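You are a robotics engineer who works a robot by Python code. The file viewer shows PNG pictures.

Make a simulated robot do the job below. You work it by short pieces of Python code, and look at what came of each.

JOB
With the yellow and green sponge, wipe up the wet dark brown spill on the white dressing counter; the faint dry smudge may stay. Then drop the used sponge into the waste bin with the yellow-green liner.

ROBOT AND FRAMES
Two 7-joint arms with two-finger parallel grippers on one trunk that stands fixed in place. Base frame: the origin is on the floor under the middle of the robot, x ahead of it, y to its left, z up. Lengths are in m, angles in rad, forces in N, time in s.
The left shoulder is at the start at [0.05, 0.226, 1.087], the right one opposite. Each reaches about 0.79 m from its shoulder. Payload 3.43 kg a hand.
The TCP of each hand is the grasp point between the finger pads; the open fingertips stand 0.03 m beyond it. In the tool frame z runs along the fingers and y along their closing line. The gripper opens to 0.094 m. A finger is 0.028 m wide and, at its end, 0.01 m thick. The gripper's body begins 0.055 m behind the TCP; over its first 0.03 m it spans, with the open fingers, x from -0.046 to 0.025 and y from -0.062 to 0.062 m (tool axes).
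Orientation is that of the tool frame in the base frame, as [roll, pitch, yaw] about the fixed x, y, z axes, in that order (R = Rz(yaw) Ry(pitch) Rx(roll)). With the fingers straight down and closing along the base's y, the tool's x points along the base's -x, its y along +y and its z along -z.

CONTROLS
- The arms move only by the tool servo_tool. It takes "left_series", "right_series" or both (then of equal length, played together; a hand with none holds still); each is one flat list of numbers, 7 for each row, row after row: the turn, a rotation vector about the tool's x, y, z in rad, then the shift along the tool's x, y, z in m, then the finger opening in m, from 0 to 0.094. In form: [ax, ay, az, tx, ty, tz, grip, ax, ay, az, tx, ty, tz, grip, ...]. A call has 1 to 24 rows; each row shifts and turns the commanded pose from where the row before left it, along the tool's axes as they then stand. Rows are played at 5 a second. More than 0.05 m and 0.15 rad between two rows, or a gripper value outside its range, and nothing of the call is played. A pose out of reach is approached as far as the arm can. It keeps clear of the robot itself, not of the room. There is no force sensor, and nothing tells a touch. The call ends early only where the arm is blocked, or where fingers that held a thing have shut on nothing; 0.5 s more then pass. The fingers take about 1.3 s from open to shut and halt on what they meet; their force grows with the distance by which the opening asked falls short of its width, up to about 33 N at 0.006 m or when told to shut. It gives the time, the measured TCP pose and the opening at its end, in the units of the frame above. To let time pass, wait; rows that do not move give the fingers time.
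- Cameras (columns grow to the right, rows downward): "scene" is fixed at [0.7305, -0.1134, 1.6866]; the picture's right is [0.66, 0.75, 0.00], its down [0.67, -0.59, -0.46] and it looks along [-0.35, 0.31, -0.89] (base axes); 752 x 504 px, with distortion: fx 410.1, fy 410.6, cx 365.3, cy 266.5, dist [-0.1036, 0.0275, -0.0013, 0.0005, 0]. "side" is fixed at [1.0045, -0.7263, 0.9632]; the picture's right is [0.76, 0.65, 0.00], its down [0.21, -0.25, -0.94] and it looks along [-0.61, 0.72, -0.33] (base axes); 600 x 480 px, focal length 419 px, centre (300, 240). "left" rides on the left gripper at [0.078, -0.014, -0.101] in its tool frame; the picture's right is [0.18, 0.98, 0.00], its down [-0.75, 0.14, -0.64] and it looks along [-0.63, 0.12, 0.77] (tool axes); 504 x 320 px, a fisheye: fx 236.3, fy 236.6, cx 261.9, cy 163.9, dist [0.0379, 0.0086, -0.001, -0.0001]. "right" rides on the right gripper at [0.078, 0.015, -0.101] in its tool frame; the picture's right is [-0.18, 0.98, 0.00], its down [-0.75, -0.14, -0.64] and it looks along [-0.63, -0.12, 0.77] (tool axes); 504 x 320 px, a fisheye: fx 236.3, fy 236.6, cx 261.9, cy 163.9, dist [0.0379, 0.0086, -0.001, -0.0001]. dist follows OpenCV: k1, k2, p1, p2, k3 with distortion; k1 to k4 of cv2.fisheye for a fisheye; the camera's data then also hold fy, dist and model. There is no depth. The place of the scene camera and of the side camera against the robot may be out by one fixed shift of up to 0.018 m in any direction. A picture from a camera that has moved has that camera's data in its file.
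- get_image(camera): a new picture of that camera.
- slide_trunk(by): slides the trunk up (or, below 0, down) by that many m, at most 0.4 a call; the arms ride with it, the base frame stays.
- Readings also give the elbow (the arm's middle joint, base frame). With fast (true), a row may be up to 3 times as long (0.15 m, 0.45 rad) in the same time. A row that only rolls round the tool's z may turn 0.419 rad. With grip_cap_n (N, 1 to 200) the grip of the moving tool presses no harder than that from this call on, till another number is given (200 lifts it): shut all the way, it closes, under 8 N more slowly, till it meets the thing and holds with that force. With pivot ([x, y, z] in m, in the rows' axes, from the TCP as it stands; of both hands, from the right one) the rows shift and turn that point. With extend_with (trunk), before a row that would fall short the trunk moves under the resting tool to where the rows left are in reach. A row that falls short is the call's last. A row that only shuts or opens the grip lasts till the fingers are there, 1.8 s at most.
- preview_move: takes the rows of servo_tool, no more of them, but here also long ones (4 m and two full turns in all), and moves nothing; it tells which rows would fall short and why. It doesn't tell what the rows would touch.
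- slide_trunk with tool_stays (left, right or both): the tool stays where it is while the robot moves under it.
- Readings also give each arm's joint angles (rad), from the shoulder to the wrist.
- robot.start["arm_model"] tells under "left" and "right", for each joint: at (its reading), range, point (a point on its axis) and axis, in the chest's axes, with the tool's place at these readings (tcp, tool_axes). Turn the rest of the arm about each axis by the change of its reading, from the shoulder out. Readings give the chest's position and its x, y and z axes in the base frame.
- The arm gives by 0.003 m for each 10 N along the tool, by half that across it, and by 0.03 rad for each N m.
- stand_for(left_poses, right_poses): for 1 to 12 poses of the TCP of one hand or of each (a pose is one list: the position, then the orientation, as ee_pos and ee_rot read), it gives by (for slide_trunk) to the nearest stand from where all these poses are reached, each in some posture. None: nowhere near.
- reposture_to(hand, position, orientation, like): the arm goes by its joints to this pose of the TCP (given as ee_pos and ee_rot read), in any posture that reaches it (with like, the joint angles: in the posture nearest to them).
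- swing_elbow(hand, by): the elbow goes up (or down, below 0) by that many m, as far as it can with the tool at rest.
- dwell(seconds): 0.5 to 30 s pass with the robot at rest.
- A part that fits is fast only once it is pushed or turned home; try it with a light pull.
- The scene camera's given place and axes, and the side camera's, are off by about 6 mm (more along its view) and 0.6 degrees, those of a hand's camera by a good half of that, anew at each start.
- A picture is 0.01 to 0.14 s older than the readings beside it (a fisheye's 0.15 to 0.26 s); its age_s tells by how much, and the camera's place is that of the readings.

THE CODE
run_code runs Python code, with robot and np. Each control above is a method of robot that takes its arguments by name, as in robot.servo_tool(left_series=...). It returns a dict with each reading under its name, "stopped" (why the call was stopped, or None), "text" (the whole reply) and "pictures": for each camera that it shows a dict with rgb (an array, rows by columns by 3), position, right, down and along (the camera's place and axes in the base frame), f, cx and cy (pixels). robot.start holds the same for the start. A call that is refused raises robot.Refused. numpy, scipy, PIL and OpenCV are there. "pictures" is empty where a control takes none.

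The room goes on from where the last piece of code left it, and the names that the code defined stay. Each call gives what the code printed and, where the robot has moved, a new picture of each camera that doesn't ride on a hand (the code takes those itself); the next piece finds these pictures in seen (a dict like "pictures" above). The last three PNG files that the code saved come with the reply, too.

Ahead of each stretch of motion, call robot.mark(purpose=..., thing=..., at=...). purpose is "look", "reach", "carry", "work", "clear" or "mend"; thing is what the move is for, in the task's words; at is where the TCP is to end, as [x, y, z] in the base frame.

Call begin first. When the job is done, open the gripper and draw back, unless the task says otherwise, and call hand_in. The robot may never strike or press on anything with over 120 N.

Request:
begin()

```text
The code runs in /workdir/runs/start0.
time: 0.0
left_ee_pos: [0.3591, 0.4301, 1.0077]
left_ee_rot: [-3.141, 0.0, -3.139]
left_gripper_width: 0.0941
left_joint angles: [-0.08, 1.89, 0.211, 1.869, 1.911, -1.592, 0.349]
left_elbow: [0.0749, 0.5126, 1.1826]
right_ee_pos: [0.3408, 0.0629, 1.0587]
right_ee_rot: [-3.141, 0.0, -3.14]
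right_gripper_width: 0.0938
right_joint angles: [1.892, 0.066, -1.377, 1.628, -1.232, 1.756, -1.517]
right_elbow: [0.3413, -0.2235, 1.1857]
trunk travel left (down, up): [-0.115, 0.152]
chest position: [0.0007, -0.0001, 1.088]
chest axes: [[1.0, 0.0004, 0.0], [-0.0004, 1.0, 0.0], [0.0, 0.0, 1.0]]
at 0 s; pictures: scene, side
```

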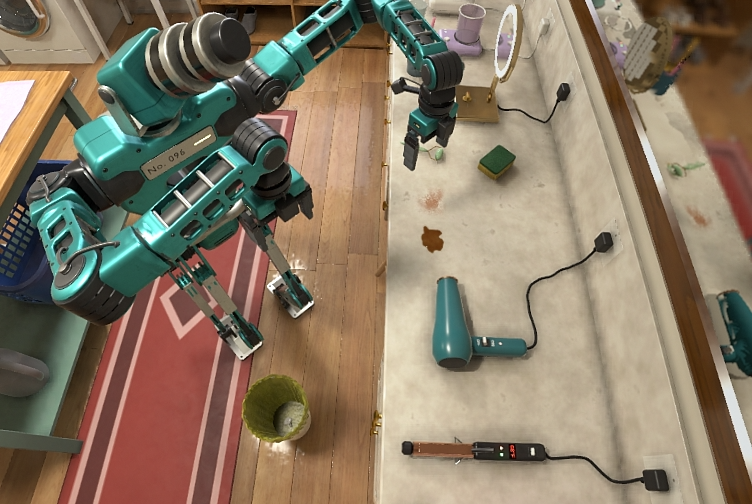

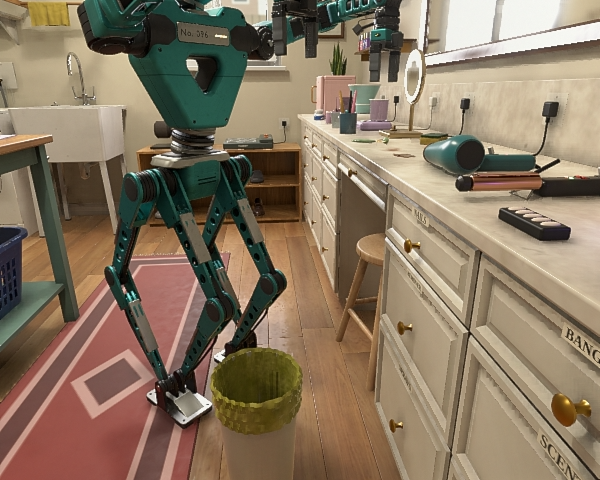

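```python
import cv2, json
from PIL import Image
S=robot.start
print(S.keys())
print(S['arm_model'])
P=S['pictures']
for k,v in P.items():
    print(k,{a:b for a,b in v.items() if a!='rgb'})
L=robot.get_image(camera='left'); R_=robot.get_image(camera='right')
print(L['text'])
Lp=L['pictures']['left']; Rp=R_['pictures']['right']
print({a:b for a,b in Lp.items() if a!='rgb'})
def save(img,name,s=1,box=None):
    im=Image.fromarray(np.asarray(img).astype(np.uint8))
    if box: im=im.crop(box)
    im=im.resize((int(im.width*s),int(im.height*s)),Image.BICUBIC)
    im.save(name)
save(Lp['rgb'],'l.png',2); save(Rp['rgb'],'r.png',2)
save(P['scene']['rgb'],'s.png',4,(380,90,600,300))
```

```text
dict_keys(['stopped', 'text', 'time', 'left_ee_pos', 'left_ee_rot', 'left_gripper_width', 'left_joint angles', 'left_elbow', 'right_ee_pos', 'right_ee_rot', 'right_gripper_width', 'right_joint angles', 'right_elbow', 'trunk travel left (down, up)', 'chest position', 'chest axes', 'pictures', 'arm_model'])
{'left': {'at': [-0.08098, 1.89019, 0.21066, 1.86942, 1.91148, -1.59209, 0.34976], 'range': [[-1.15192, 2.96706], [-0.40143, 2.56563], [-2.56563, 2.56563], [0.03491, 2.51327], [-2.86234, 2.86234], [-2.00713, 2.00713], [-3.00197, 3.00197]], 'point': [[0.05, 0.1612, 0.0], [0.05, 0.2256, 0.0], [0.0523, 0.3121, 0.0285], [0.0775, 0.5127, 0.0975], [0.1722, 0.4983, 0.1062], [0.36, 0.4299, 0.1104], [0.3601, 0.4299, 0.0554]], 'axis': [[0.0, -1.0, 0.0], [0.9967, 0.0, -0.081], [-0.0254, -0.9494, -0.313], [0.1333, 0.3071, -0.9423], [-0.9394, 0.3421, -0.0214], [-0.3422, -0.9396, 0.0], [-0.0001, 0.0001, 1.0]], 'slides': [False, False, False, False, False, False, False], 'tcp': [0.3601, 0.4299, -0.0796], 'tool_axes': [[-1.0, -0.0005, -0.0001], [-0.0005, 1.0, -0.0001], [0.0001, -0.0001, -1.0]]}, 'right':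 {'at': [1.89229, 0.0665, -1.37741, 1.62874, -1.23203, 1.75545, -1.51687], 'range': [[-1.15192, 2.96706], [-0.40143, 2.56563], [-2.56563, 2.56563], [0.03491, 2.51327], [-2.86234, 2.86234], [-2.00713, 2.00713], [-3.00197, 3.00197]], 'point': [[0.05, -0.1612, 0.0], [0.05, -0.2256, 0.0], [0.1363, -0.2317, 0.0287], [0.3376, -0.2262, 0.0999], [0.3515, -0.1341, 0.1237], [0.3407, 0.0621, 0.1606], [0.3407, 0.0622, 0.1056]], 'axis': [[0.0, -1.0, 0.0], [0.316, 0.0, -0.9487], [0.9467, -0.0664, 0.3153], [-0.3223, -0.1917, 0.927], [-0.0537, 0.9814, 0.1842], [-0.9985, -0.0547, 0.0001], [-0.0001, 0.0007, -1.0]], 'slides': [False, False, False, False, False, False, False], 'tcp': [0.3407, 0.0623, -0.0294], 'tool_axes': [[-1.0, -0.0008, 0.0001], [-0.0008, 1.0, 0.0007], [-0.0001, 0.0007, -1.0]]}}
scene {'position': array([ 0.7305, -0.1134,  1.6866]), 'right': array([0.6601, 0.7512, 0.    ]), 'down': array([ 0.6661, -0.5854, -0.4621]), 'along': array([-0.3471,  0.3051, -0.8868]), 'f': 410.1, 'cx': 365.3, 'cy': 266.5, 'fy': 410.6, 'dist': array([-0.1036,  0.0275, -0.0013,  0.0005,  0.    ]), 'model': 'radial', 'age_s': 0.033}
right {'position': array([0.2638, 0.0749, 1.159 ]), 'right': array([0.1836, 0.983 , 0.001 ]), 'down': array([ 0.7533, -0.1414,  0.6422]), 'along': array([ 0.6315, -0.1172, -0.7664]), 'f': 236.3, 'cx': 261.9, 'cy': 163.9, 'fy': 236.6, 'dist': array([ 0.0379,  0.0086, -0.001 , -0.0001]), 'model': 'fisheye', 'age_s': 0.211}
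left {'position': array([0.2806, 0.4156, 1.1092]), 'right': array([-1.842e-01,  9.829e-01,  2.000e-04]), 'down': array([0.7537, 0.1411, 0.6419]), 'along': array([ 0.6309,  0.1184, -0.7667]), 'f': 236.3, 'cx': 261.9, 'cy': 163.9, 'fy': 236.6, 'dist': array([ 0.0379,  0.0086, -0.001 , -0.0001]), 'model': 'fisheye', 'age_s': 0.212}
side {'position': array([ 1.0045, -0.7263,  0.9632]), 'right': array([0.7617, 0.6479, 0.    ]), 'down': array([ 0.2149, -0.2526, -0.9434]), 'along': array([-0.6113,  0.7186, -0.3316]), 'f': 419.4, 'cx': 300.0, 'cy': 240.0, 'age_s': 0.052}
taken
{'position': array([0.2806, 0.4156, 1.1092]), 'right': array([-1.842e-01,  9.829e-01,  2.000e-04]), 'down': array([0.7537, 0.1411, 0.6419]), 'along': array([ 0.6309,  0.1184, -0.7667]), 'f': 236.3, 'cx': 261.9, 'cy': 163.9, 'fy': 236.6, 'dist': array([ 0.0379,  0.0086, -0.001 , -0.0001]), 'model': 'fisheye', 'age_s': 0.212}
at 0 s; pictures: l.png, r.png, s.png
```

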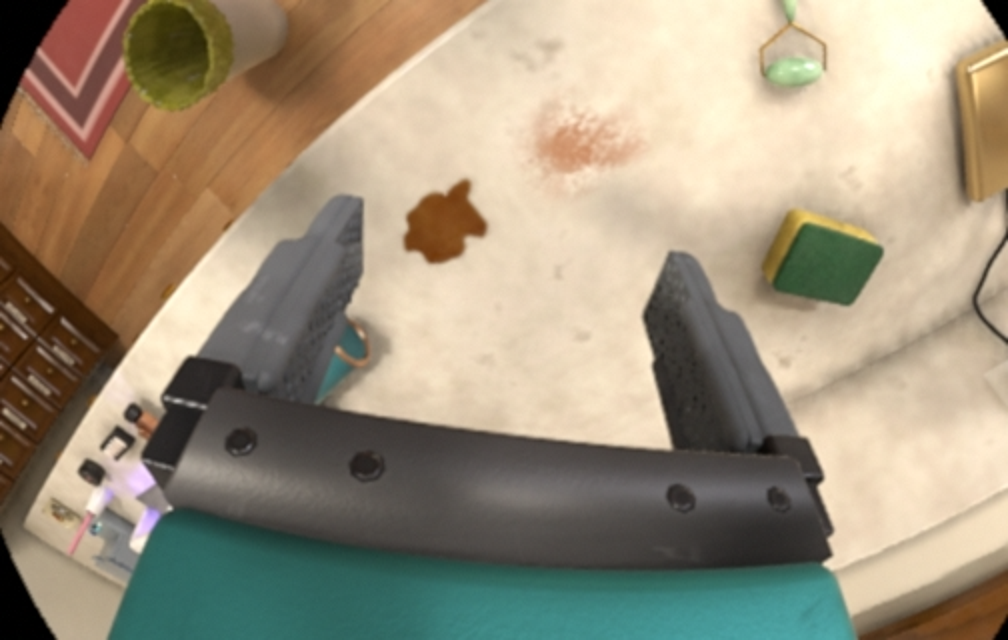

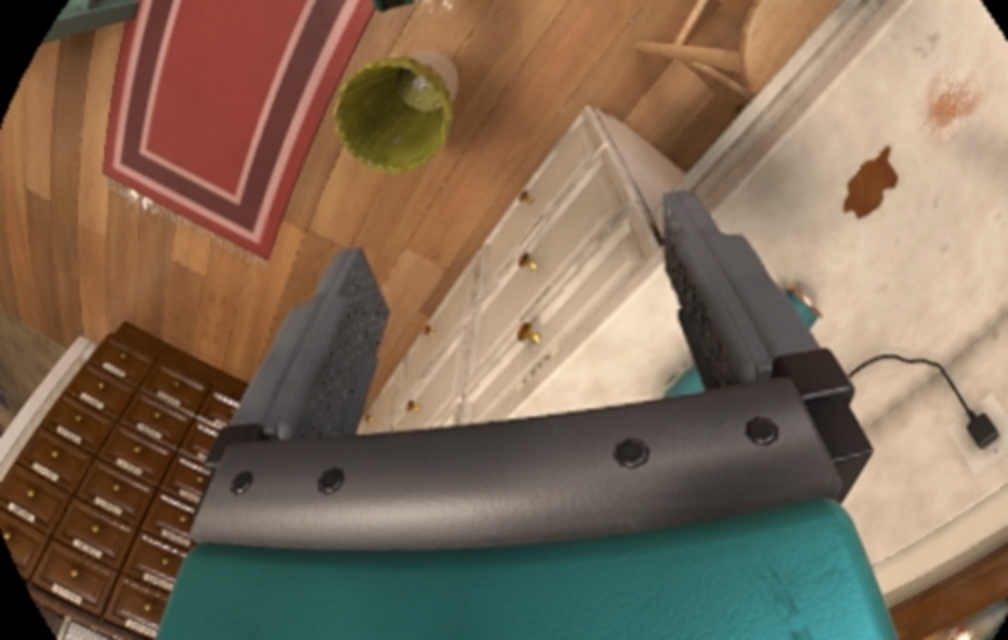

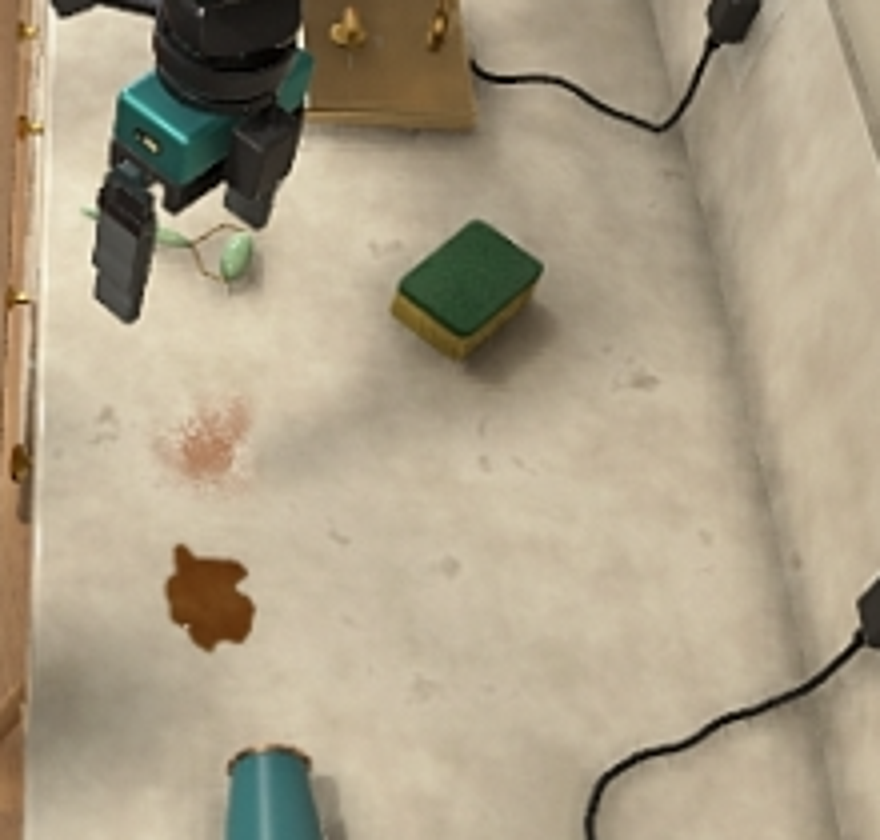

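```python
from scipy.spatial.transform import Rotation as Rot
from scipy.optimize import least_squares
def K(c): return np.array([[c['f'],0,c['cx']],[0,c.get('fy',c['f']),c['cy']],[0,0,1.]])
def ray(c,u,v):
    p=np.array([[[u,v]]],float)
    if c.get('model')=='fisheye': q=cv2.fisheye.undistortPoints(p,K(c),np.array(c['dist'],float))[0,0]
    elif 'dist' in c: q=cv2.undistortPointsIter(p,K(c),np.array(c['dist'],float),None,None,(3,100,1e-9))[0,0]
    else: q=np.array([(u-c['cx'])/c['f'],(v-c['cy'])/c['f']])
    d=q[0]*np.array(c['right'])+q[1]*np.array(c['down'])+np.array(c['along'])
    return np.array(c['position']),d/np.linalg.norm(d)
def proj(c,X):
    X=np.atleast_2d(X).astype(float)
    M=np.array([c['right'],c['down'],c['along']]); Y=(X-c['position'])@M.T
    if c.get('model')=='fisheye': return cv2.fisheye.projectPoints(Y[None],np.zeros(3),np.zeros(3),K(c),np.array(c['dist'],float))[0][0]
    return cv2.projectPoints(Y,np.zeros(3),np.zeros(3),K(c),np.array(c.get('dist',np.zeros(5)),float))[0][:,0]
def onz(c,u,v,z):
    o,d=ray(c,u,v); return o+d*(z-o[2])/d[2]
def tri(obs):
    A=np.zeros((3,3));b=np.zeros(3);rs=[]
    for c,u,v in obs:
        o,d=ray(c,u,v);M=np.eye(3)-np.outer(d,d);A+=M;b+=M@o;rs.append((o,M))
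    X=np.linalg.solve(A,b)
    return X,[round(float(np.linalg.norm(M@(X-o))),4) for o,M in rs]
np.set_printoptions(precision=4,suppress=True)
sc=P['scene'];sd=P['side']
def spillmask(c,box):
    im=c['rgb'].astype(float); m=np.zeros(im.shape[:2],bool)
    x0,y0,x1,y1=box; s=im[y0:y1,x0:x1]
    m[y0:y1,x0:x1]=(s[...,2]<105)&(s[...,0]>s[...,2]*1.35)
    return m
obs=[]
for c,box in [(sc,(415,220,450,258)),(Lp,(195,85,250,138)),(Rp,(415,68,455,112))]:
    m=spillmask(c,box); v,u=np.nonzero(m); print(u.mean(),v.mean(),len(u)); obs.append((c,u.mean(),v.mean()))
print(tri(obs),tri(obs[1:]),tri(obs[:2]))
save(Lp['rgb'],'l.png',10,(370,90,455,165))
save(sc['rgb'],'s.png',14,(468,135,528,190))
save(sd['rgb'],'d.png',6,(340,100,500,200))
```

```text
431.74818401937046 239.35351089588377 413
221.20147874306838 111.86321626617375 1082
434.7467889908257 92.20183486238533 545
(array([0.4448, 0.3758, 0.7975]), [0.0107, 0.0111, 0.0073]) (array([0.4587, 0.3843, 0.7799]), [0.0003, 0.0003]) (array([0.4413, 0.3785, 0.7996]), [0.0101, 0.0101])
at 0 s; pictures: l.png, s.png, d.png
```

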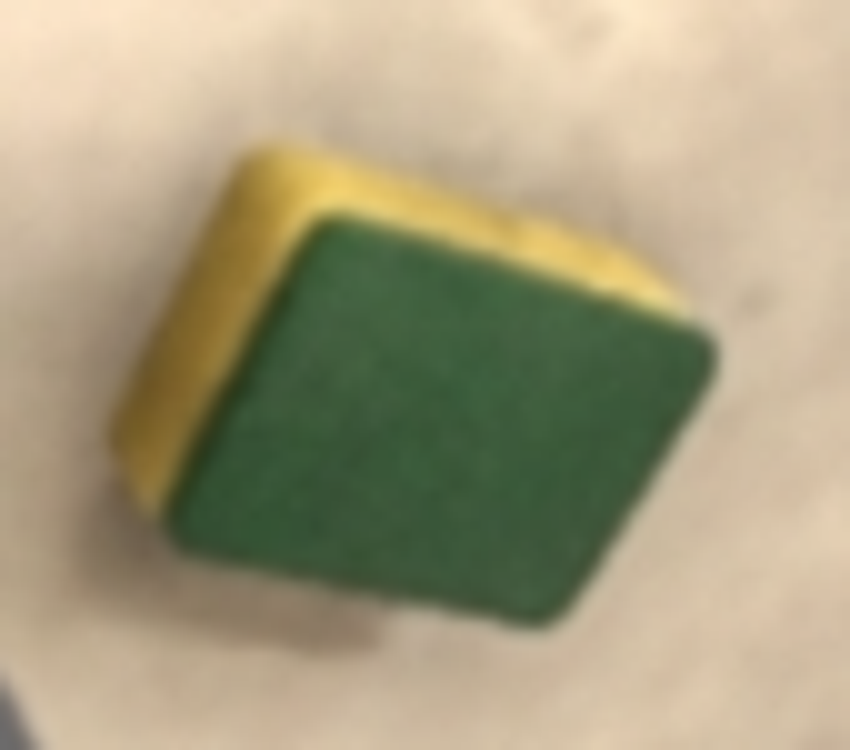

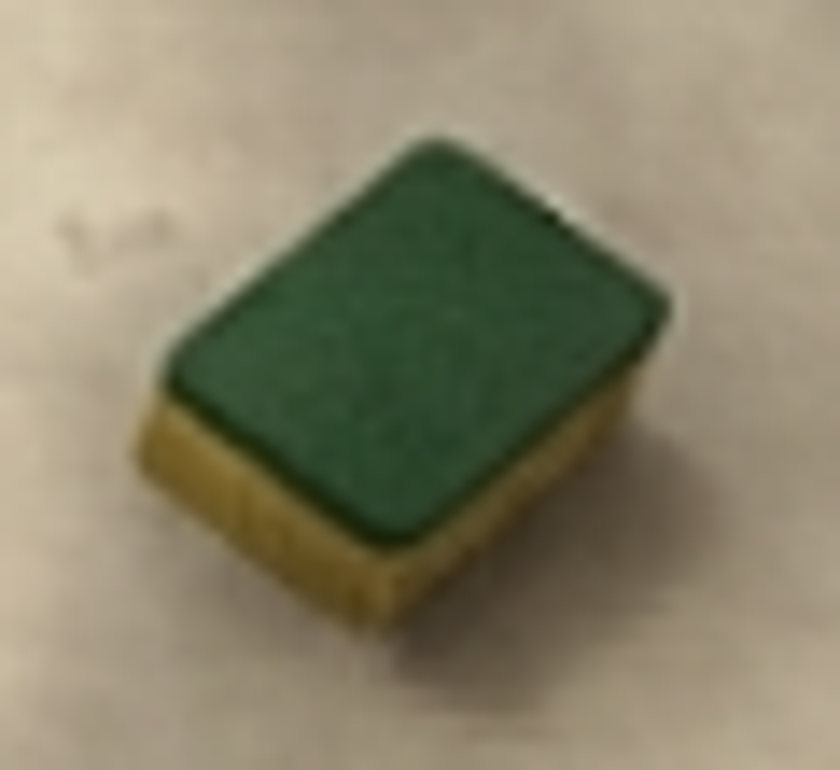

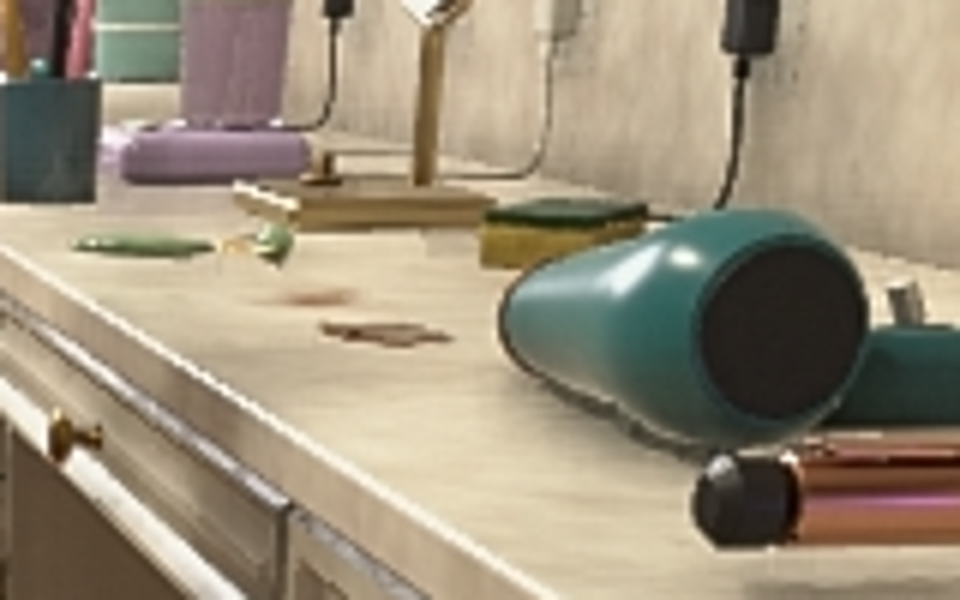

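```python
def pose(r,h): return np.array(r[h+'_ee_pos']),Rot.from_euler('xyz',r[h+'_ee_rot']).as_matrix()
def tips(r,h):
    p,Rm=pose(r,h); w=r[h+'_gripper_width']/2
    return np.array([p+Rm@np.array([0,s*(w+0.005),0.03]) for s in (-1,1)])
def overlay(c,pts,name,s,box,lines=None):
    im=Image.fromarray(c['rgb']).crop(box); im=np.array(im.resize((int(im.width*s),int(im.height*s)),Image.BICUBIC))
    f=lambda X:((proj(c,X)+.5-np.array(box[:2]))*s).astype(np.int32)
    if pts is not None:
        for q in f(pts): cv2.circle(im,tuple(int(a) for a in q),3,(255,0,0),-1)
    for l in (lines or []): cv2.polylines(im,[f(l)],True,(255,0,255),1)
    Image.fromarray(im).save(name)
T=np.vstack([tips(S,'left'),tips(S,'right')])
print(T,proj(sc,T),proj(sd,T))
overlay(sc,T,'s.png',6,(260,100,470,240))
overlay(sd,T,'d.png',7,(260,0,420,100))
overlay(Lp,T[:2],'l.png',4,(120,70,400,240))
```

```text
[[0.3592 0.378  0.9777]
 [0.359  0.4821 0.9777]
 [0.3409 0.011  1.0287]
 [0.3407 0.1148 1.0287]] [[421.0329 173.2172]
 [452.5201 150.4538]
 [276.9989 251.1739]
 [320.7336 220.1478]] [[379.3987  87.1103]
 [397.08    87.4577]
 [287.2438  60.6871]
 [316.6892  63.1249]]
at 0 s; pictures: s.png, d.png, l.png
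```

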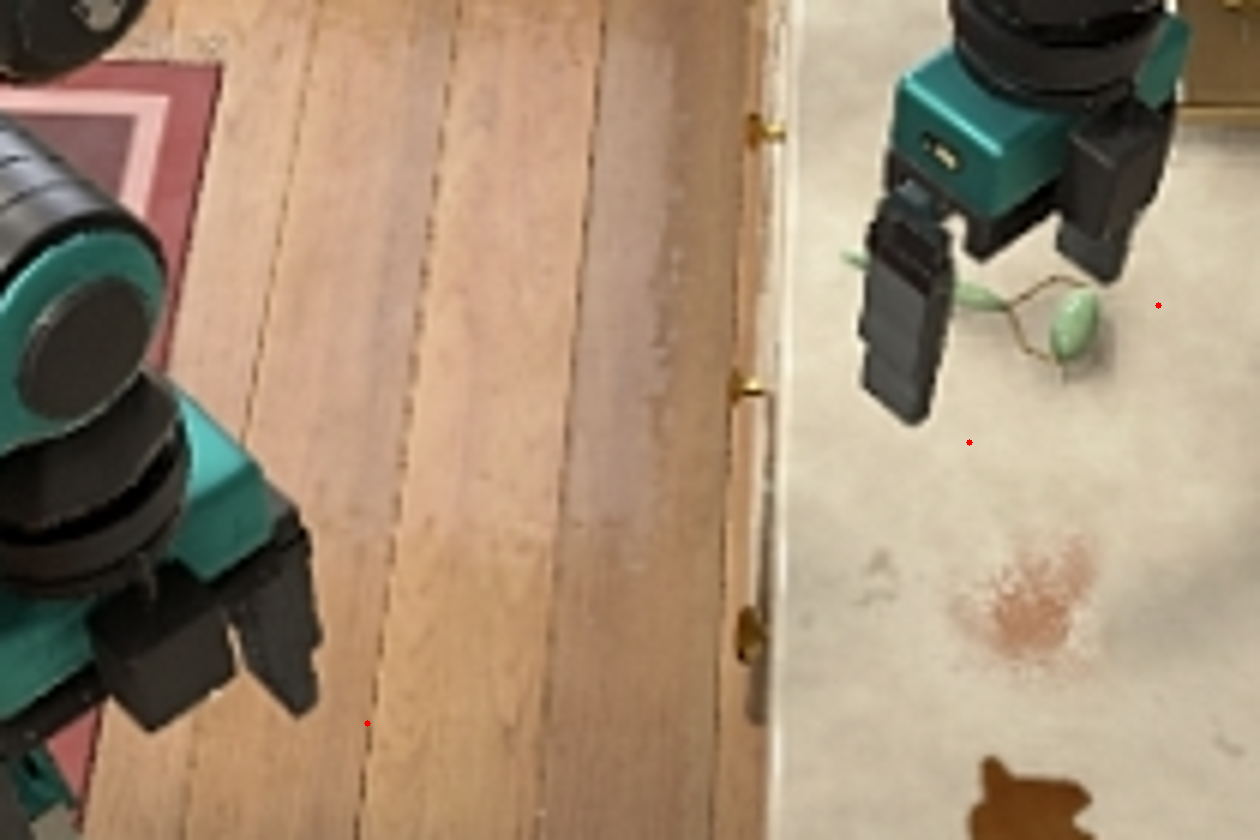

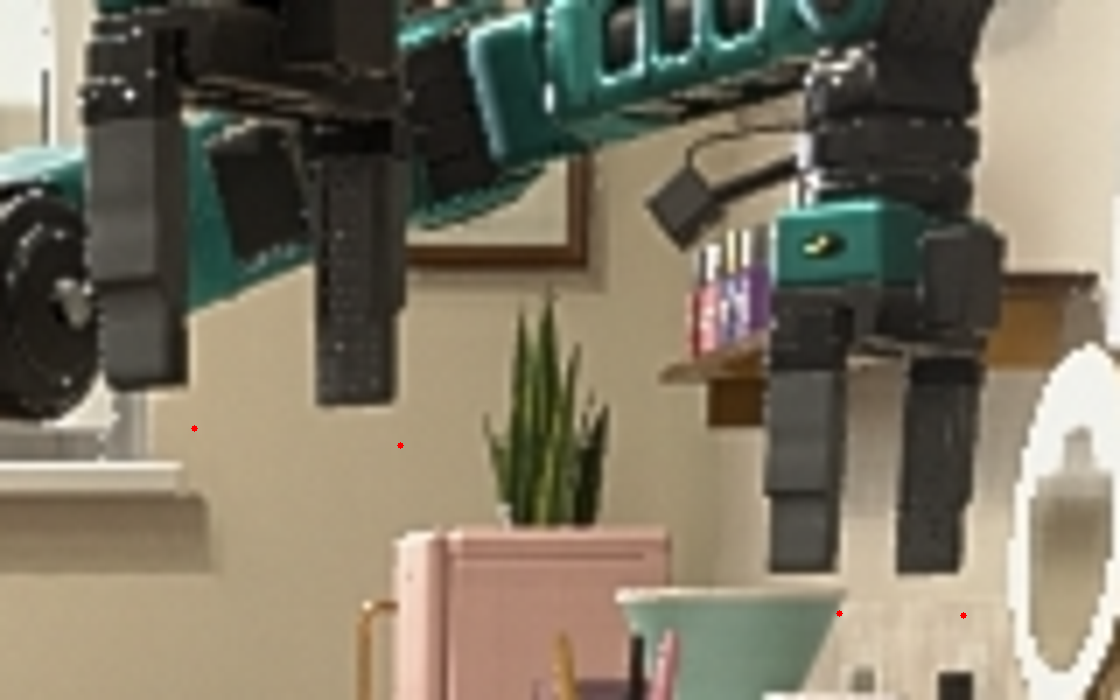

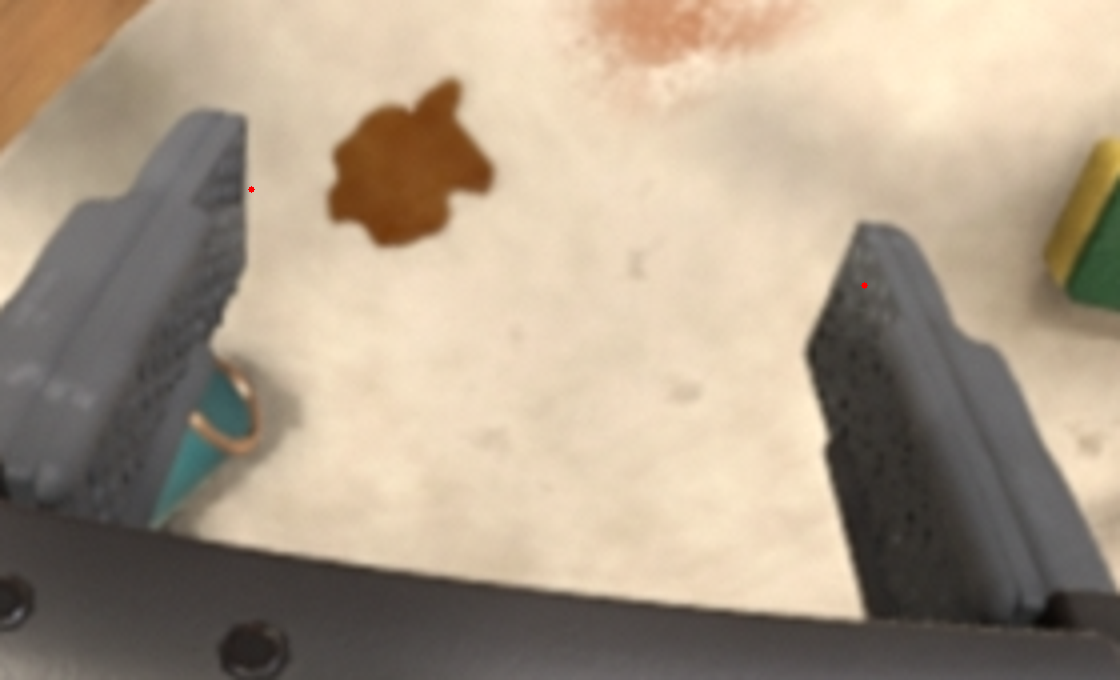

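```python
def cp(box,s,u,v): return (box[0]+u/s-.5,box[1]+v/s-.5)
cams={'sc':sc,'sd':sd,'L':Lp,'R':Rp}
pl,Rl=pose(S,'left');pr,Rr=pose(S,'right')
known=[('sc',T[0],cp((260,100),6,897,401)),('sc',T[1],cp((260,100),6,1089,261)),('sc',T[3],cp((260,100),6,279,689)),
('sd',T[0],cp((260,0),7,803,573)),('sd',T[1],cp((260,0),7,928,574)),('sd',T[2],cp((260,0),7,146,387)),('sd',T[3],cp((260,0),7,356,404)),
('L',pl+Rl@[.014,-.047,.03],cp((120,70),4,246,115)),('L',pl+Rl@[-.014,-.047,.03],cp((120,70),4,246,268)),
('L',pl+Rl@[.014,.047,.03],cp((120,70),4,860,222)),('L',pl+Rl@[-.014,.047,.03],cp((120,70),4,806,350)),
('R',pr+Rr@[.014,-.047,.03],cp((0,0),2,360,249)),('R',pr+Rr@[-.014,-.047,.03],cp((0,0),2,389,315)),
('R',pr+Rr@[.014,.047,.03],cp((0,0),2,665,192))]
free={
'spill':[('sc',(431.75,239.35)),('L',(221.2,111.86)),('R',(434.75,92.2)),('sd',cp((340,100),6,385,335))],
'smudge':[('sc',cp((380,90),4,208,450)),('L',cp((0,0),2,572,150)),('R',cp((0,0),2,948,106)),('sd',cp((340,100),6,315,297))],
'jade':[('sc',cp((380,90),4,237,256)),('L',cp((0,0),2,795,71)),('sd',cp((340,100),6,275,241))],
'A':[('sc',cp((468,135),14,158,370)),('L',cp((370,90),10,325,205)),('sd',cp((340,100),6,482,209))],
'B':[('sc',cp((468,135),14,436,128)),('L',cp((370,90),10,733,338))],
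'C':[('sc',cp((468,135),14,684,302)),('L',cp((370,90),10,555,638)),('sd',cp((340,100),6,648,204))],
'D':[('sc',cp((468,135),14,390,538)),('L',cp((370,90),10,165,548))],
'Ab':[('sc',cp((468,135),14,125,462)),('L',cp((370,90),10,252,128)),('sd',cp((340,100),6,480,266))],
'Db':[('sc',cp((468,135),14,368,648)),('L',cp((370,90),10,100,450))],
'bin':[('sc',(275,408)),('L',cp((0,0),2,178,50)),('R',cp((0,0),2,394,115)),('sd',(257,375))],
'plug':[('sc',(604,241)),('R',cp((0,0),2,982,430)),('sd',(549,108.5))],
}
def adj(c,d):
    c=dict(c);Q=Rot.from_rotvec(d[3:6]).as_matrix()
    c['position']=np.array(c['position'])+d[:3]
    for k in('right','down','along'):c[k]=Q@np.array(c[k])
    return c
names=list(free);X0=np.array([tri([(cams[c],*uv) for c,uv in free[n]])[0] for n in names])
def unpack(x):
    sh=x[24:27];cs={}
    for i,k in enumerate(cams):
        d=x[6*i:6*i+6].copy()
        if i<2:d[:3]+=sh
        cs[k]=adj(cams[k],d)
    return cs,x[27:].reshape(-1,3)
def res(x):
    cs,X=unpack(x);r=[]
    for c,Y,uv in known:r+=list((proj(cs[c],Y)[0]-uv)/(0.7 if c[0]=='s' else 2))
    for n,Y in zip(names,X):
        for c,uv in free[n]:r+=list((proj(cs[c],Y)[0]-uv)/(2 if n in('bin','smudge','plug') else .6))
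    sg=[.004]*3+[.007]*3
    r+=list(x[:27]/np.array(sg*2+[s*.55 for s in sg]*2+[.009]*3))
    return np.array(r)
sol=least_squares(res,np.r_[np.zeros(27),X0.ravel()])
CS,X=unpack(sol.x);print(sol.cost,sol.x[:24].reshape(4,6),sol.x[24:27])
cov=np.sqrt(np.diag(np.linalg.inv(sol.jac.T@sol.jac)))[27:].reshape(-1,3)
W=dict(zip(names,X))
for n,x,c in zip(names,X,cov):print(n,x,c)
for a,b in['AB','BC','CD','DA']:d=W[b]-W[a];print(a,b,np.linalg.norm(d),np.degrees(np.arctan2(d[1],d[0])))
for uv in [(243,408),(307,408),(275,375),(275,441)]:print(onz(CS['sc'],*uv,W['bin'][2]))
print('edge',[onz(CS['sc'],*uv,W['spill'][2]) for uv in [(392,100),(387,260),(381,480)]])
print('dryer',[onz(CS['sc'],*uv,W['spill'][2]+.04) for uv in [(437,280),(447,276),(458,280)]])
save(sc['rgb'],'s.png',6,(220,350,400,470));save(sd['rgb'],'d.png',5,(180,320,340,480))
```

```text
22.573504479266102 [[ 0.0016  0.0032 -0.0032  0.0026 -0.0066 -0.0119]
 [ 0.0005 -0.0016  0.0008 -0.0063  0.0051 -0.0014]
 [ 0.0009  0.0033 -0.004  -0.0012 -0.0007  0.0037]
 [ 0.0014  0.0043 -0.0028  0.0032  0.0001  0.0001]] [ 0.0106  0.0084 -0.0122]
spill [0.4589 0.3885 0.7793] [0.0011 0.0011 0.0016]
smudge [0.379  0.471  0.7826] [0.0023 0.0029 0.0043]
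jade [0.2801 0.6041 0.7937] [0.0013 0.0021 0.0025]
A [0.3798 0.654  0.811 ] [0.0013 0.0023 0.0022]
B [0.3775 0.7461 0.8132] [0.0015 0.004  0.0035]
C [0.4411 0.7469 0.8138] [0.0015 0.0029 0.0022]
D [0.4407 0.6528 0.8164] [0.0015 0.0026 0.0028]
Ab [0.3803 0.6567 0.7809] [0.0013 0.0024 0.0024]
Db [0.4436 0.6574 0.7818] [0.0016 0.0027 0.0031]
bin [ 0.4167 -0.1756  0.3387] [0.004  0.0039 0.0059]
plug [0.7628 0.6126 0.9037] [0.0034 0.0059 0.0044]
A B 0.09209082794551839 91.42101541726315
B C 0.0635230465376879 0.7665063437430449
C D 0.09414595570509826 -90.20451220814125
D A 0.061148847054224804 178.84775861828538
[ 0.3525 -0.2591  0.3387]
[ 0.4859 -0.1059  0.3387]
[ 0.3354 -0.1189  0.3387]
[ 0.4982 -0.2419  0.3387]
edge [array([0.0199, 0.67  , 0.7793]), array([0.426 , 0.2631, 0.7793]), array([ 0.7769, -0.0834,  0.7793])]
dryer [array([0.5554, 0.297 , 0.8193]), array([0.5639, 0.3219, 0.8193]), array([0.5881, 0.3334, 0.8193])]
at 0 s; pictures: s.png, d.png
```

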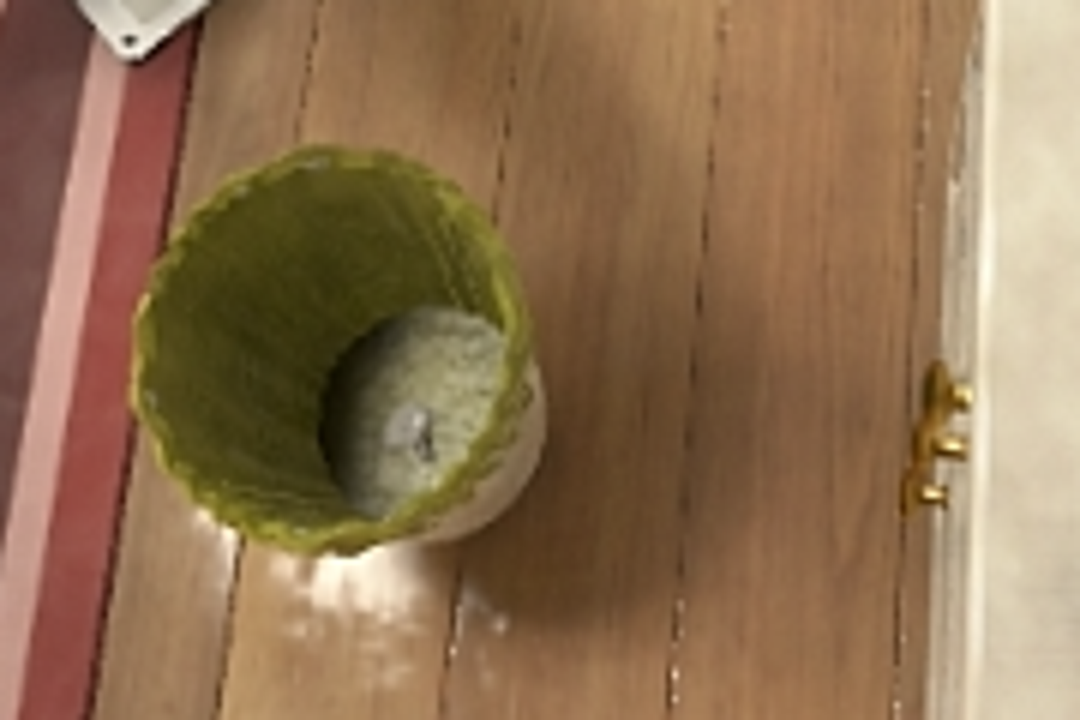

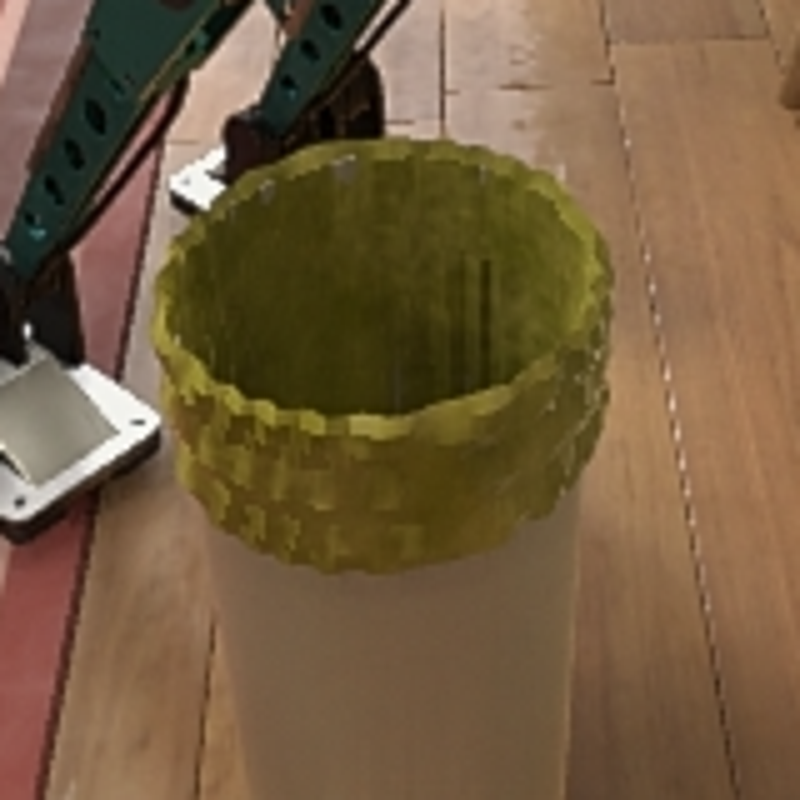

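```python
ZC=0.780
e1=np.array([1,1,0])/2**.5;e2=np.array([-1,1,0])/2**.5
m=spillmask(Lp,(195,85,250,138));v,u=np.nonzero(m)
SP=np.array([onz(CS['L'],a,b,ZC) for a,b in zip(u,v)]);SC=SP.mean(0)
print(SC,((SP-SC)@e1).min(),((SP-SC)@e1).max(),((SP-SC)@e2).min(),((SP-SC)@e2).max())
R0=np.diag([-1.,1,-1])
def ori(head,lean=0): # heading of tool -x, fingers lean toward the heading
    return (Rot.from_euler('z',head,degrees=True)*Rot.from_euler('y',-lean,degrees=True)).as_matrix()@R0
def rows(p,Rm,way):
    out=[]
    for q,Q,g in way:
        out+=list(Rot.from_matrix(Rm.T@Q).as_rotvec())+list(Rm.T@(np.array(q)-p))+[g];p,Rm=np.array(q),Q
    return [float(a) for a in out]
def P6(p,Q):return [float(a) for a in list(p)+list(Rot.from_matrix(Q).as_euler('xyz'))]
print(ori(90,12))
for lean in (0,8,12):
    way=[([.41,.68,.90],ori(90,lean),.094),([.41,.697,.822],ori(90,lean),.094)]
    print(lean,robot.preview_move(left_series=rows(pl,Rl,way))['text'])
for z,ln,hd in [(.75,12,-30),(.65,25,-45),(.55,35,-45),(.5,35,-45)]:
    try: print(z,ln,robot.stand_for(left_poses=[P6([.417,-.176,z],ori(hd,ln))])['text'])
    except Exception as e: print(e)
    way=[([.41,.68,.90],ori(90,12),.094),([.41,.697,.822],ori(90,12),.094),([.41,.66,.87],ori(90,12),.094),([.459,.389,.822],ori(45,12),.094),([.40,.2,.87],ori(20,12),.094),([.40,0,.8],ori(-10,15),.094),([.417,-.176,z],ori(hd,ln),.094)]
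    print(robot.preview_move(left_series=rows(pl,Rl,way))['text'])
```

```text
[0.4585 0.3881 0.78  ] -0.026635357344294577 0.028907529485075977 -0.03802151662553619 0.037913242498958874
[[-0.     -1.      0.    ]
 [-0.9781  0.      0.2079]
 [-0.2079  0.     -0.9781]]
0 left hand would fall short: row 2 (row 2: joint 1, 5 at its end (1 is at the shoulder); short by 0.051 m and 0.0 rad; another posture of the arm reaches the last pose; with extend_with the robot looks for a place from which the rows are in reach)
8 left hand would fall short: row 2 (row 2: joint 1 at its end (1 is at the shoulder); short by 0.015 m and 0.0 rad; another posture of the arm reaches the last pose; with extend_with the robot looks for a place from which the rows are in reach)
12 left hand would fall short: row 2 (row 2: joint 1 at its end (1 is at the shoulder); short by 0.004 m and 0.0 rad; another posture of the arm reaches the last pose; with extend_with the robot looks for a place from which the rows are in reach)
0.75 12 by: 0.0
left hand would fall short: row 2, 6, 7 (row 2: joint 1 at its end (1 is at the shoulder); short by 0.004 m and 0.0 rad; another posture of the arm reaches the last pose; with extend_with the robot looks for a place from which the rows are in reach)
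0.65 25 by: -0.1
left hand would fall short: row 2, 6, 7 (row 2: joint 1 at its end (1 is at the shoulder); short by 0.004 m and 0.0 rad; another posture of the arm reaches the last pose; with extend_with the robot looks for a place from which the rows are in reach)
0.55 35 by: -0.1
left hand would fall short: row 2, 6, 7 (row 2: joint 1 at its end (1 is at the shoulder); short by 0.004 m and 0.0 rad; another posture of the arm reaches the last pose; with extend_with the robot looks for a place from which the rows are in reach)
0.5 35 by: -0.1
left hand would fall short: row 2, 6, 7 (row 2: joint 1 at its end (1 is at the shoulder); short by 0.004 m and 0.0 rad; the last pose is in reach with the trunk moved by -0.1 m; with extend_with the robot looks for a place from which the rows are in reach)
at 0 s; pictures: scene, side
```

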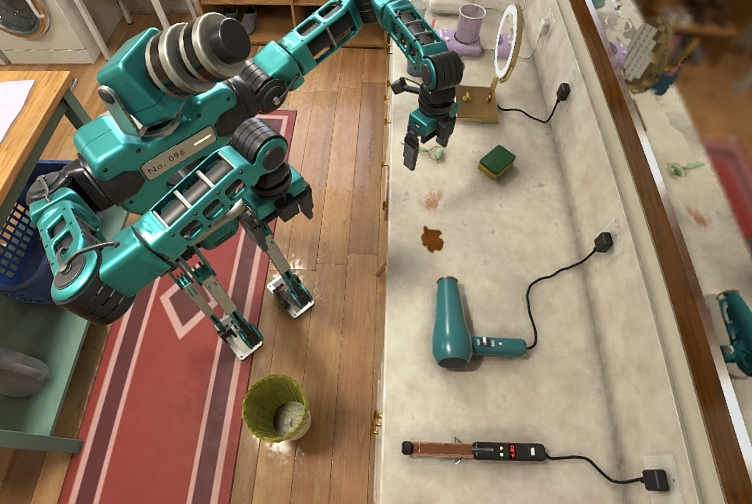

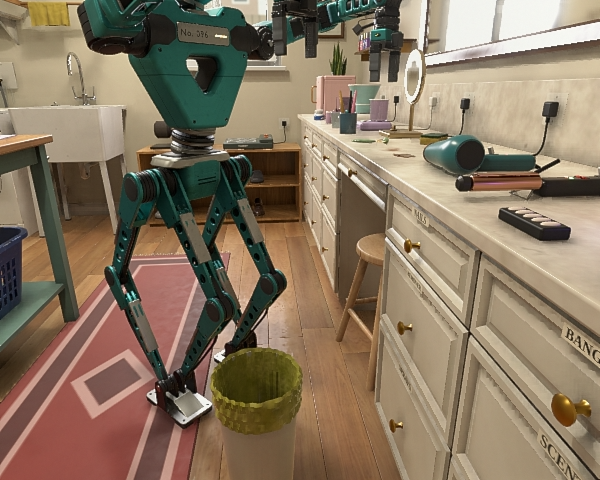

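```python
AM=S['arm_model']
def fk(q,h='left',chest=np.array([0,0,1.088])):
    m=AM[h];Rm=np.eye(3);t=np.zeros(3);pts=[]
    for i in range(7):
        p=np.array(m['point'][i]);a=np.array(m['axis'][i]);a=a/np.linalg.norm(a)
        pts.append(Rm@p+t+chest)
        Q=Rot.from_rotvec(a*(q[i]-m['at'][i])).as_matrix()
        t=t+Rm@(p-Q@p);Rm=Rm@Q
    return Rm@np.array(m['tcp'])+t+chest,Rm@np.array(m['tool_axes']).T,np.array(pts)
rg=np.array(AM['left']['range'])
def ik(p,Q,q0,h='left',chest=np.array([0,0,1.088]),ez=None):
    def r(q):
        a,B,pts=fk(q,h,chest)
        return np.r_[(a-p)*10,Rot.from_matrix(B.T@Q).as_rotvec()*3,(q-q0)*.01,[0 if ez is None else (pts[3][2]-ez)]]
    s=least_squares(r,np.clip(q0,rg[:,0]+.051,rg[:,1]-.051),bounds=(rg[:,0]+.05,rg[:,1]-.05))
    a,B,pts=fk(s.x,h,chest);return s.x,np.linalg.norm(a-p),pts
q0=np.array(S['left_joint angles'])
print('mirror',tri([(CS['sc'],508,43),(CS['sd'],414,77)]),tri([(CS['sc'],516,5),(CS['sd'],416,49)]),[onz(CS['sc'],*uv,.795) for uv in[(457,117),(498,119),(494,87)]])
for ez in (1.0,1.05,1.1,1.15,1.2):
    q,e,pts=ik(np.array([.41,.675,.91]),ori(90,15),np.array([1.3,1.1,-1.2,.8,1.6,-1.4,1.]),ez=ez)
    print(ez,q,round(e,4),pts[3])
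    print(np.array([np.r_[fk(q0+(q-q0)*s)[0],fk(q0+(q-q0)*s)[1][:,2],fk(q0+(q-q0)*s)[2][3]] for s in np.linspace(0,1,7)]))
qq=np.array([1.3,1.1,-1.2,.8,1.6,-1.4,1.])
for p,Q in [([.41,.697,.822],ori(90,15)),([.459,.389,.822],ori(45,15)),([.40,.2,.85],ori(15,15)),([.41,0,.75],ori(-20,20)),([.417,-.176,.6],ori(-45,30))]:
    qq,e,pts=ik(np.array(p),Q,qq);print(p,qq,round(e,4),pts[3],pts[5])
```

```text
mirror (array([0.2375, 0.8764, 1.0019]), [0.0025, 0.0025]) (array([0.2293, 0.8811, 1.1006]), [0.0022, 0.0022]) [array([0.2162, 0.7538, 0.795 ]), array([0.3038, 0.8444, 0.795 ]), array([0.2024, 0.9515, 0.795 ])]
1.0 [ 0.7767  1.1033 -0.1576  1.0432  0.6637 -1.8107  1.0708] 0.0 [0.162  0.4954 1.0022]
[[ 0.3603  0.43    1.0088  0.0018  0.0001 -1.      0.0774  0.5127  1.1855]
 [ 0.3784  0.5012  1.0169  0.1327  0.0664 -0.9889  0.066   0.5235  1.1489]
 [ 0.3849  0.5661  1.0121  0.1979  0.1339 -0.971   0.0656  0.5288  1.1108]
 [ 0.3862  0.6185  0.9941  0.2046  0.189  -0.9604  0.0762  0.5286  1.0742]
 [ 0.3885  0.6546  0.9665  0.1653  0.2253 -0.9602  0.0971  0.5229  1.0423]
 [ 0.3959  0.673   0.936   0.0933  0.2451 -0.965   0.1264  0.5118  1.0176]
 [ 0.41    0.675   0.91    0.      0.2588 -0.9659  0.162   0.4954  1.0022]]
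1.05 [ 1.0409  1.2935 -0.7846  1.0431  1.062  -1.6444  1.2143] 0.0 [0.1406 0.5139 1.0513]
[[ 0.3603  0.43    1.0088  0.0018  0.0001 -1.      0.0774  0.5127  1.1855]
 [ 0.3705  0.4979  1.0058  0.0897  0.0285 -0.9956  0.0627  0.5219  1.1569]
 [ 0.3737  0.5568  0.9907  0.132   0.0624 -0.9893  0.0591  0.5275  1.1264]
 [ 0.3762  0.6033  0.9669  0.1351  0.0977 -0.986   0.0666  0.5294  1.0975]
 [ 0.3823  0.6368  0.9406  0.1078  0.1369 -0.9847  0.0842  0.5278  1.0736]
 [ 0.3938  0.6594  0.9192  0.0597  0.1877 -0.9804  0.1098  0.5226  1.0575]
 [ 0.41    0.675   0.91   -0.      0.2588 -0.9659  0.1406  0.5139  1.0513]]
1.1 [ 1.7347  1.3473 -1.7739  1.0431  1.3733 -1.4737  1.277 ] 0.0 [0.1359 0.5175 1.0982]
[[ 0.3603  0.43    1.0088  0.0018  0.0001 -1.      0.0774  0.5127  1.1855]
 [ 0.3601  0.4994  0.9926  0.0651 -0.0212 -0.9977  0.0547  0.522   1.1573]
 [ 0.359   0.5518  0.9612  0.0946 -0.0358 -0.9949  0.0489  0.5277  1.1258]
 [ 0.3644  0.5871  0.9248  0.0933 -0.031  -0.9952  0.0592  0.5297  1.0988]
 [ 0.378   0.6126  0.8966  0.0696  0.0112 -0.9975  0.0817  0.5284  1.0829]
 [ 0.3956  0.6388  0.8885  0.0355  0.1067 -0.9937  0.1097  0.5241  1.0823]
 [ 0.41    0.675   0.91   -0.      0.2588 -0.9659  0.1359  0.5175  1.0982]]
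1.15 [ 2.2222  1.2625 -2.5156  1.0426  1.6391 -1.3179  1.2871] 0.0001 [0.1421 0.5115 1.1378]
[[ 0.3603  0.43    1.0088  0.0018  0.0001 -1.      0.0774  0.5127  1.1855]
 [ 0.3538  0.4953  0.9756  0.0475 -0.0876 -0.995   0.0506  0.5234  1.1511]
 [ 0.3546  0.5325  0.9254  0.0686 -0.1606 -0.9846  0.0488  0.529   1.1137]
 [ 0.3684  0.5496  0.8773  0.0595 -0.1842 -0.9811  0.0685  0.5295  1.0872]
 [ 0.3901  0.5667  0.8498  0.0333 -0.1264 -0.9914  0.0995  0.5259  1.0815]
 [ 0.4093  0.6053  0.8571  0.0123  0.0272 -0.9996  0.1284  0.5195  1.0998]
 [ 0.4101  0.675   0.91   -0.0001  0.2588 -0.9659  0.1421  0.5115  1.1378]]
1.2 [ 2.2213  1.2611 -2.5156  1.041   1.6405 -1.3181  1.2864] 0.0003 [0.1424 0.5114 1.138 ]
[[ 0.3603  0.43    1.0088  0.0018  0.0001 -1.      0.0774  0.5127  1.1855]
 [ 0.3538  0.4953  0.9756  0.0474 -0.088  -0.995   0.0506  0.5235  1.151 ]
 [ 0.3546  0.5324  0.9253  0.0684 -0.1614 -0.9845  0.0489  0.529   1.1136]
 [ 0.3684  0.5495  0.8771  0.0591 -0.1851 -0.9809  0.0686  0.5295  1.0871]
 [ 0.3902  0.5666  0.8496  0.0328 -0.1273 -0.9913  0.0998  0.5259  1.0815]
 [ 0.4095  0.6052  0.857   0.0117  0.0266 -0.9996  0.1288  0.5194  1.0998]
 [ 0.4102  0.675   0.9102 -0.0005  0.2587 -0.966   0.1424  0.5114  1.138 ]]
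[0.41, 0.697, 0.822] [ 1.2027  1.2659 -1.3379  0.8522  1.3208 -1.3071  1.1968] 0.0 [0.154  0.5095 1.0528] [0.4099 0.6478 1.0055]
[0.459, 0.389, 0.822] [ 1.1999  1.197  -1.3806  1.7948  1.1444 -1.4037  1.4184] 0.0 [0.1718 0.5012 1.0447] [0.4242 0.3543 1.0055]
[0.4, 0.2, 0.85] [ 1.2612  0.9368 -1.4216  2.1894  1.1023 -1.5736  1.4951] 0.0 [0.2375 0.4586 1.0312] [0.3525 0.1873 1.0335]
[0.41, 0, 0.75] [ 1.1532  0.3548 -1.6502  1.8356  0.8016 -1.3369  1.2277] 0.0 [0.3161 0.3124 0.9682] [0.3489 0.0223 0.9285]
[0.417, -0.176, 0.6] [ 0.8992 -0.2176 -1.8501  0.92    0.6481 -0.7098  0.8303] 0.0 [0.2755 0.1412 0.9017] [ 0.3498 -0.1088  0.7645]
at 0 s; pictures: none, as the robot has not moved
```

```python
pre=np.array([.410,.681,.893]);Qg=ori(90.5,12)
q,e,pts=ik(pre,Qg,np.array([1.1,1.25,-.9,.9,1.1,-1.6,1.2]),ez=1.055);print(q,e)
robot.mark(purpose='reach',thing='yellow and green sponge',at=[.410,.696,.822])
r=robot.reposture_to(hand='left',position=P6(pre,Qg)[:3],orientation=P6(pre,Qg)[3:],like=[float(a) for a in q])
print(r['text'])
L1=robot.get_image(camera='left')['pictures']['left']
top=np.array([W[k] for k in 'ABCD']);bot=top.copy();bot[:,2]=ZC
overlay(L1,None,'l.png',2.5,(0,0,504,320),[top,bot])
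```

```text
[ 1.1219  1.284  -0.9271  0.9469  1.1524 -1.5889  1.1802] 4.7507713736780794e-07
time: 3.0
left_ee_pos: [0.4092, 0.6814, 0.8938]
left_ee_rot: [3.139, 0.21, -1.563]
left_gripper_width: 0.0941
left_joint angles: [1.147, 1.283, -0.958, 0.939, 1.159, -1.588, 1.176]
left_elbow: [0.1485, 0.514, 1.0569]
right_ee_pos: [0.3409, 0.0629, 1.0588]
right_ee_rot: [-3.141, 0.0, -3.14]
right_gripper_width: 0.0938
right_joint angles: [1.899, 0.066, -1.382, 1.627, -1.227, 1.751, -1.52]
right_elbow: [0.3382, -0.2261, 1.1885]
trunk travel left (down, up): [-0.115, 0.152]
chest position: [0.0001, 0.0003, 1.0867]
chest axes: [[1.0, 0.0, -0.0001], [0.0, 1.0, 0.0], [0.0001, 0.0, 1.0]]
at 3 s; pictures: scene, side, l.png
```

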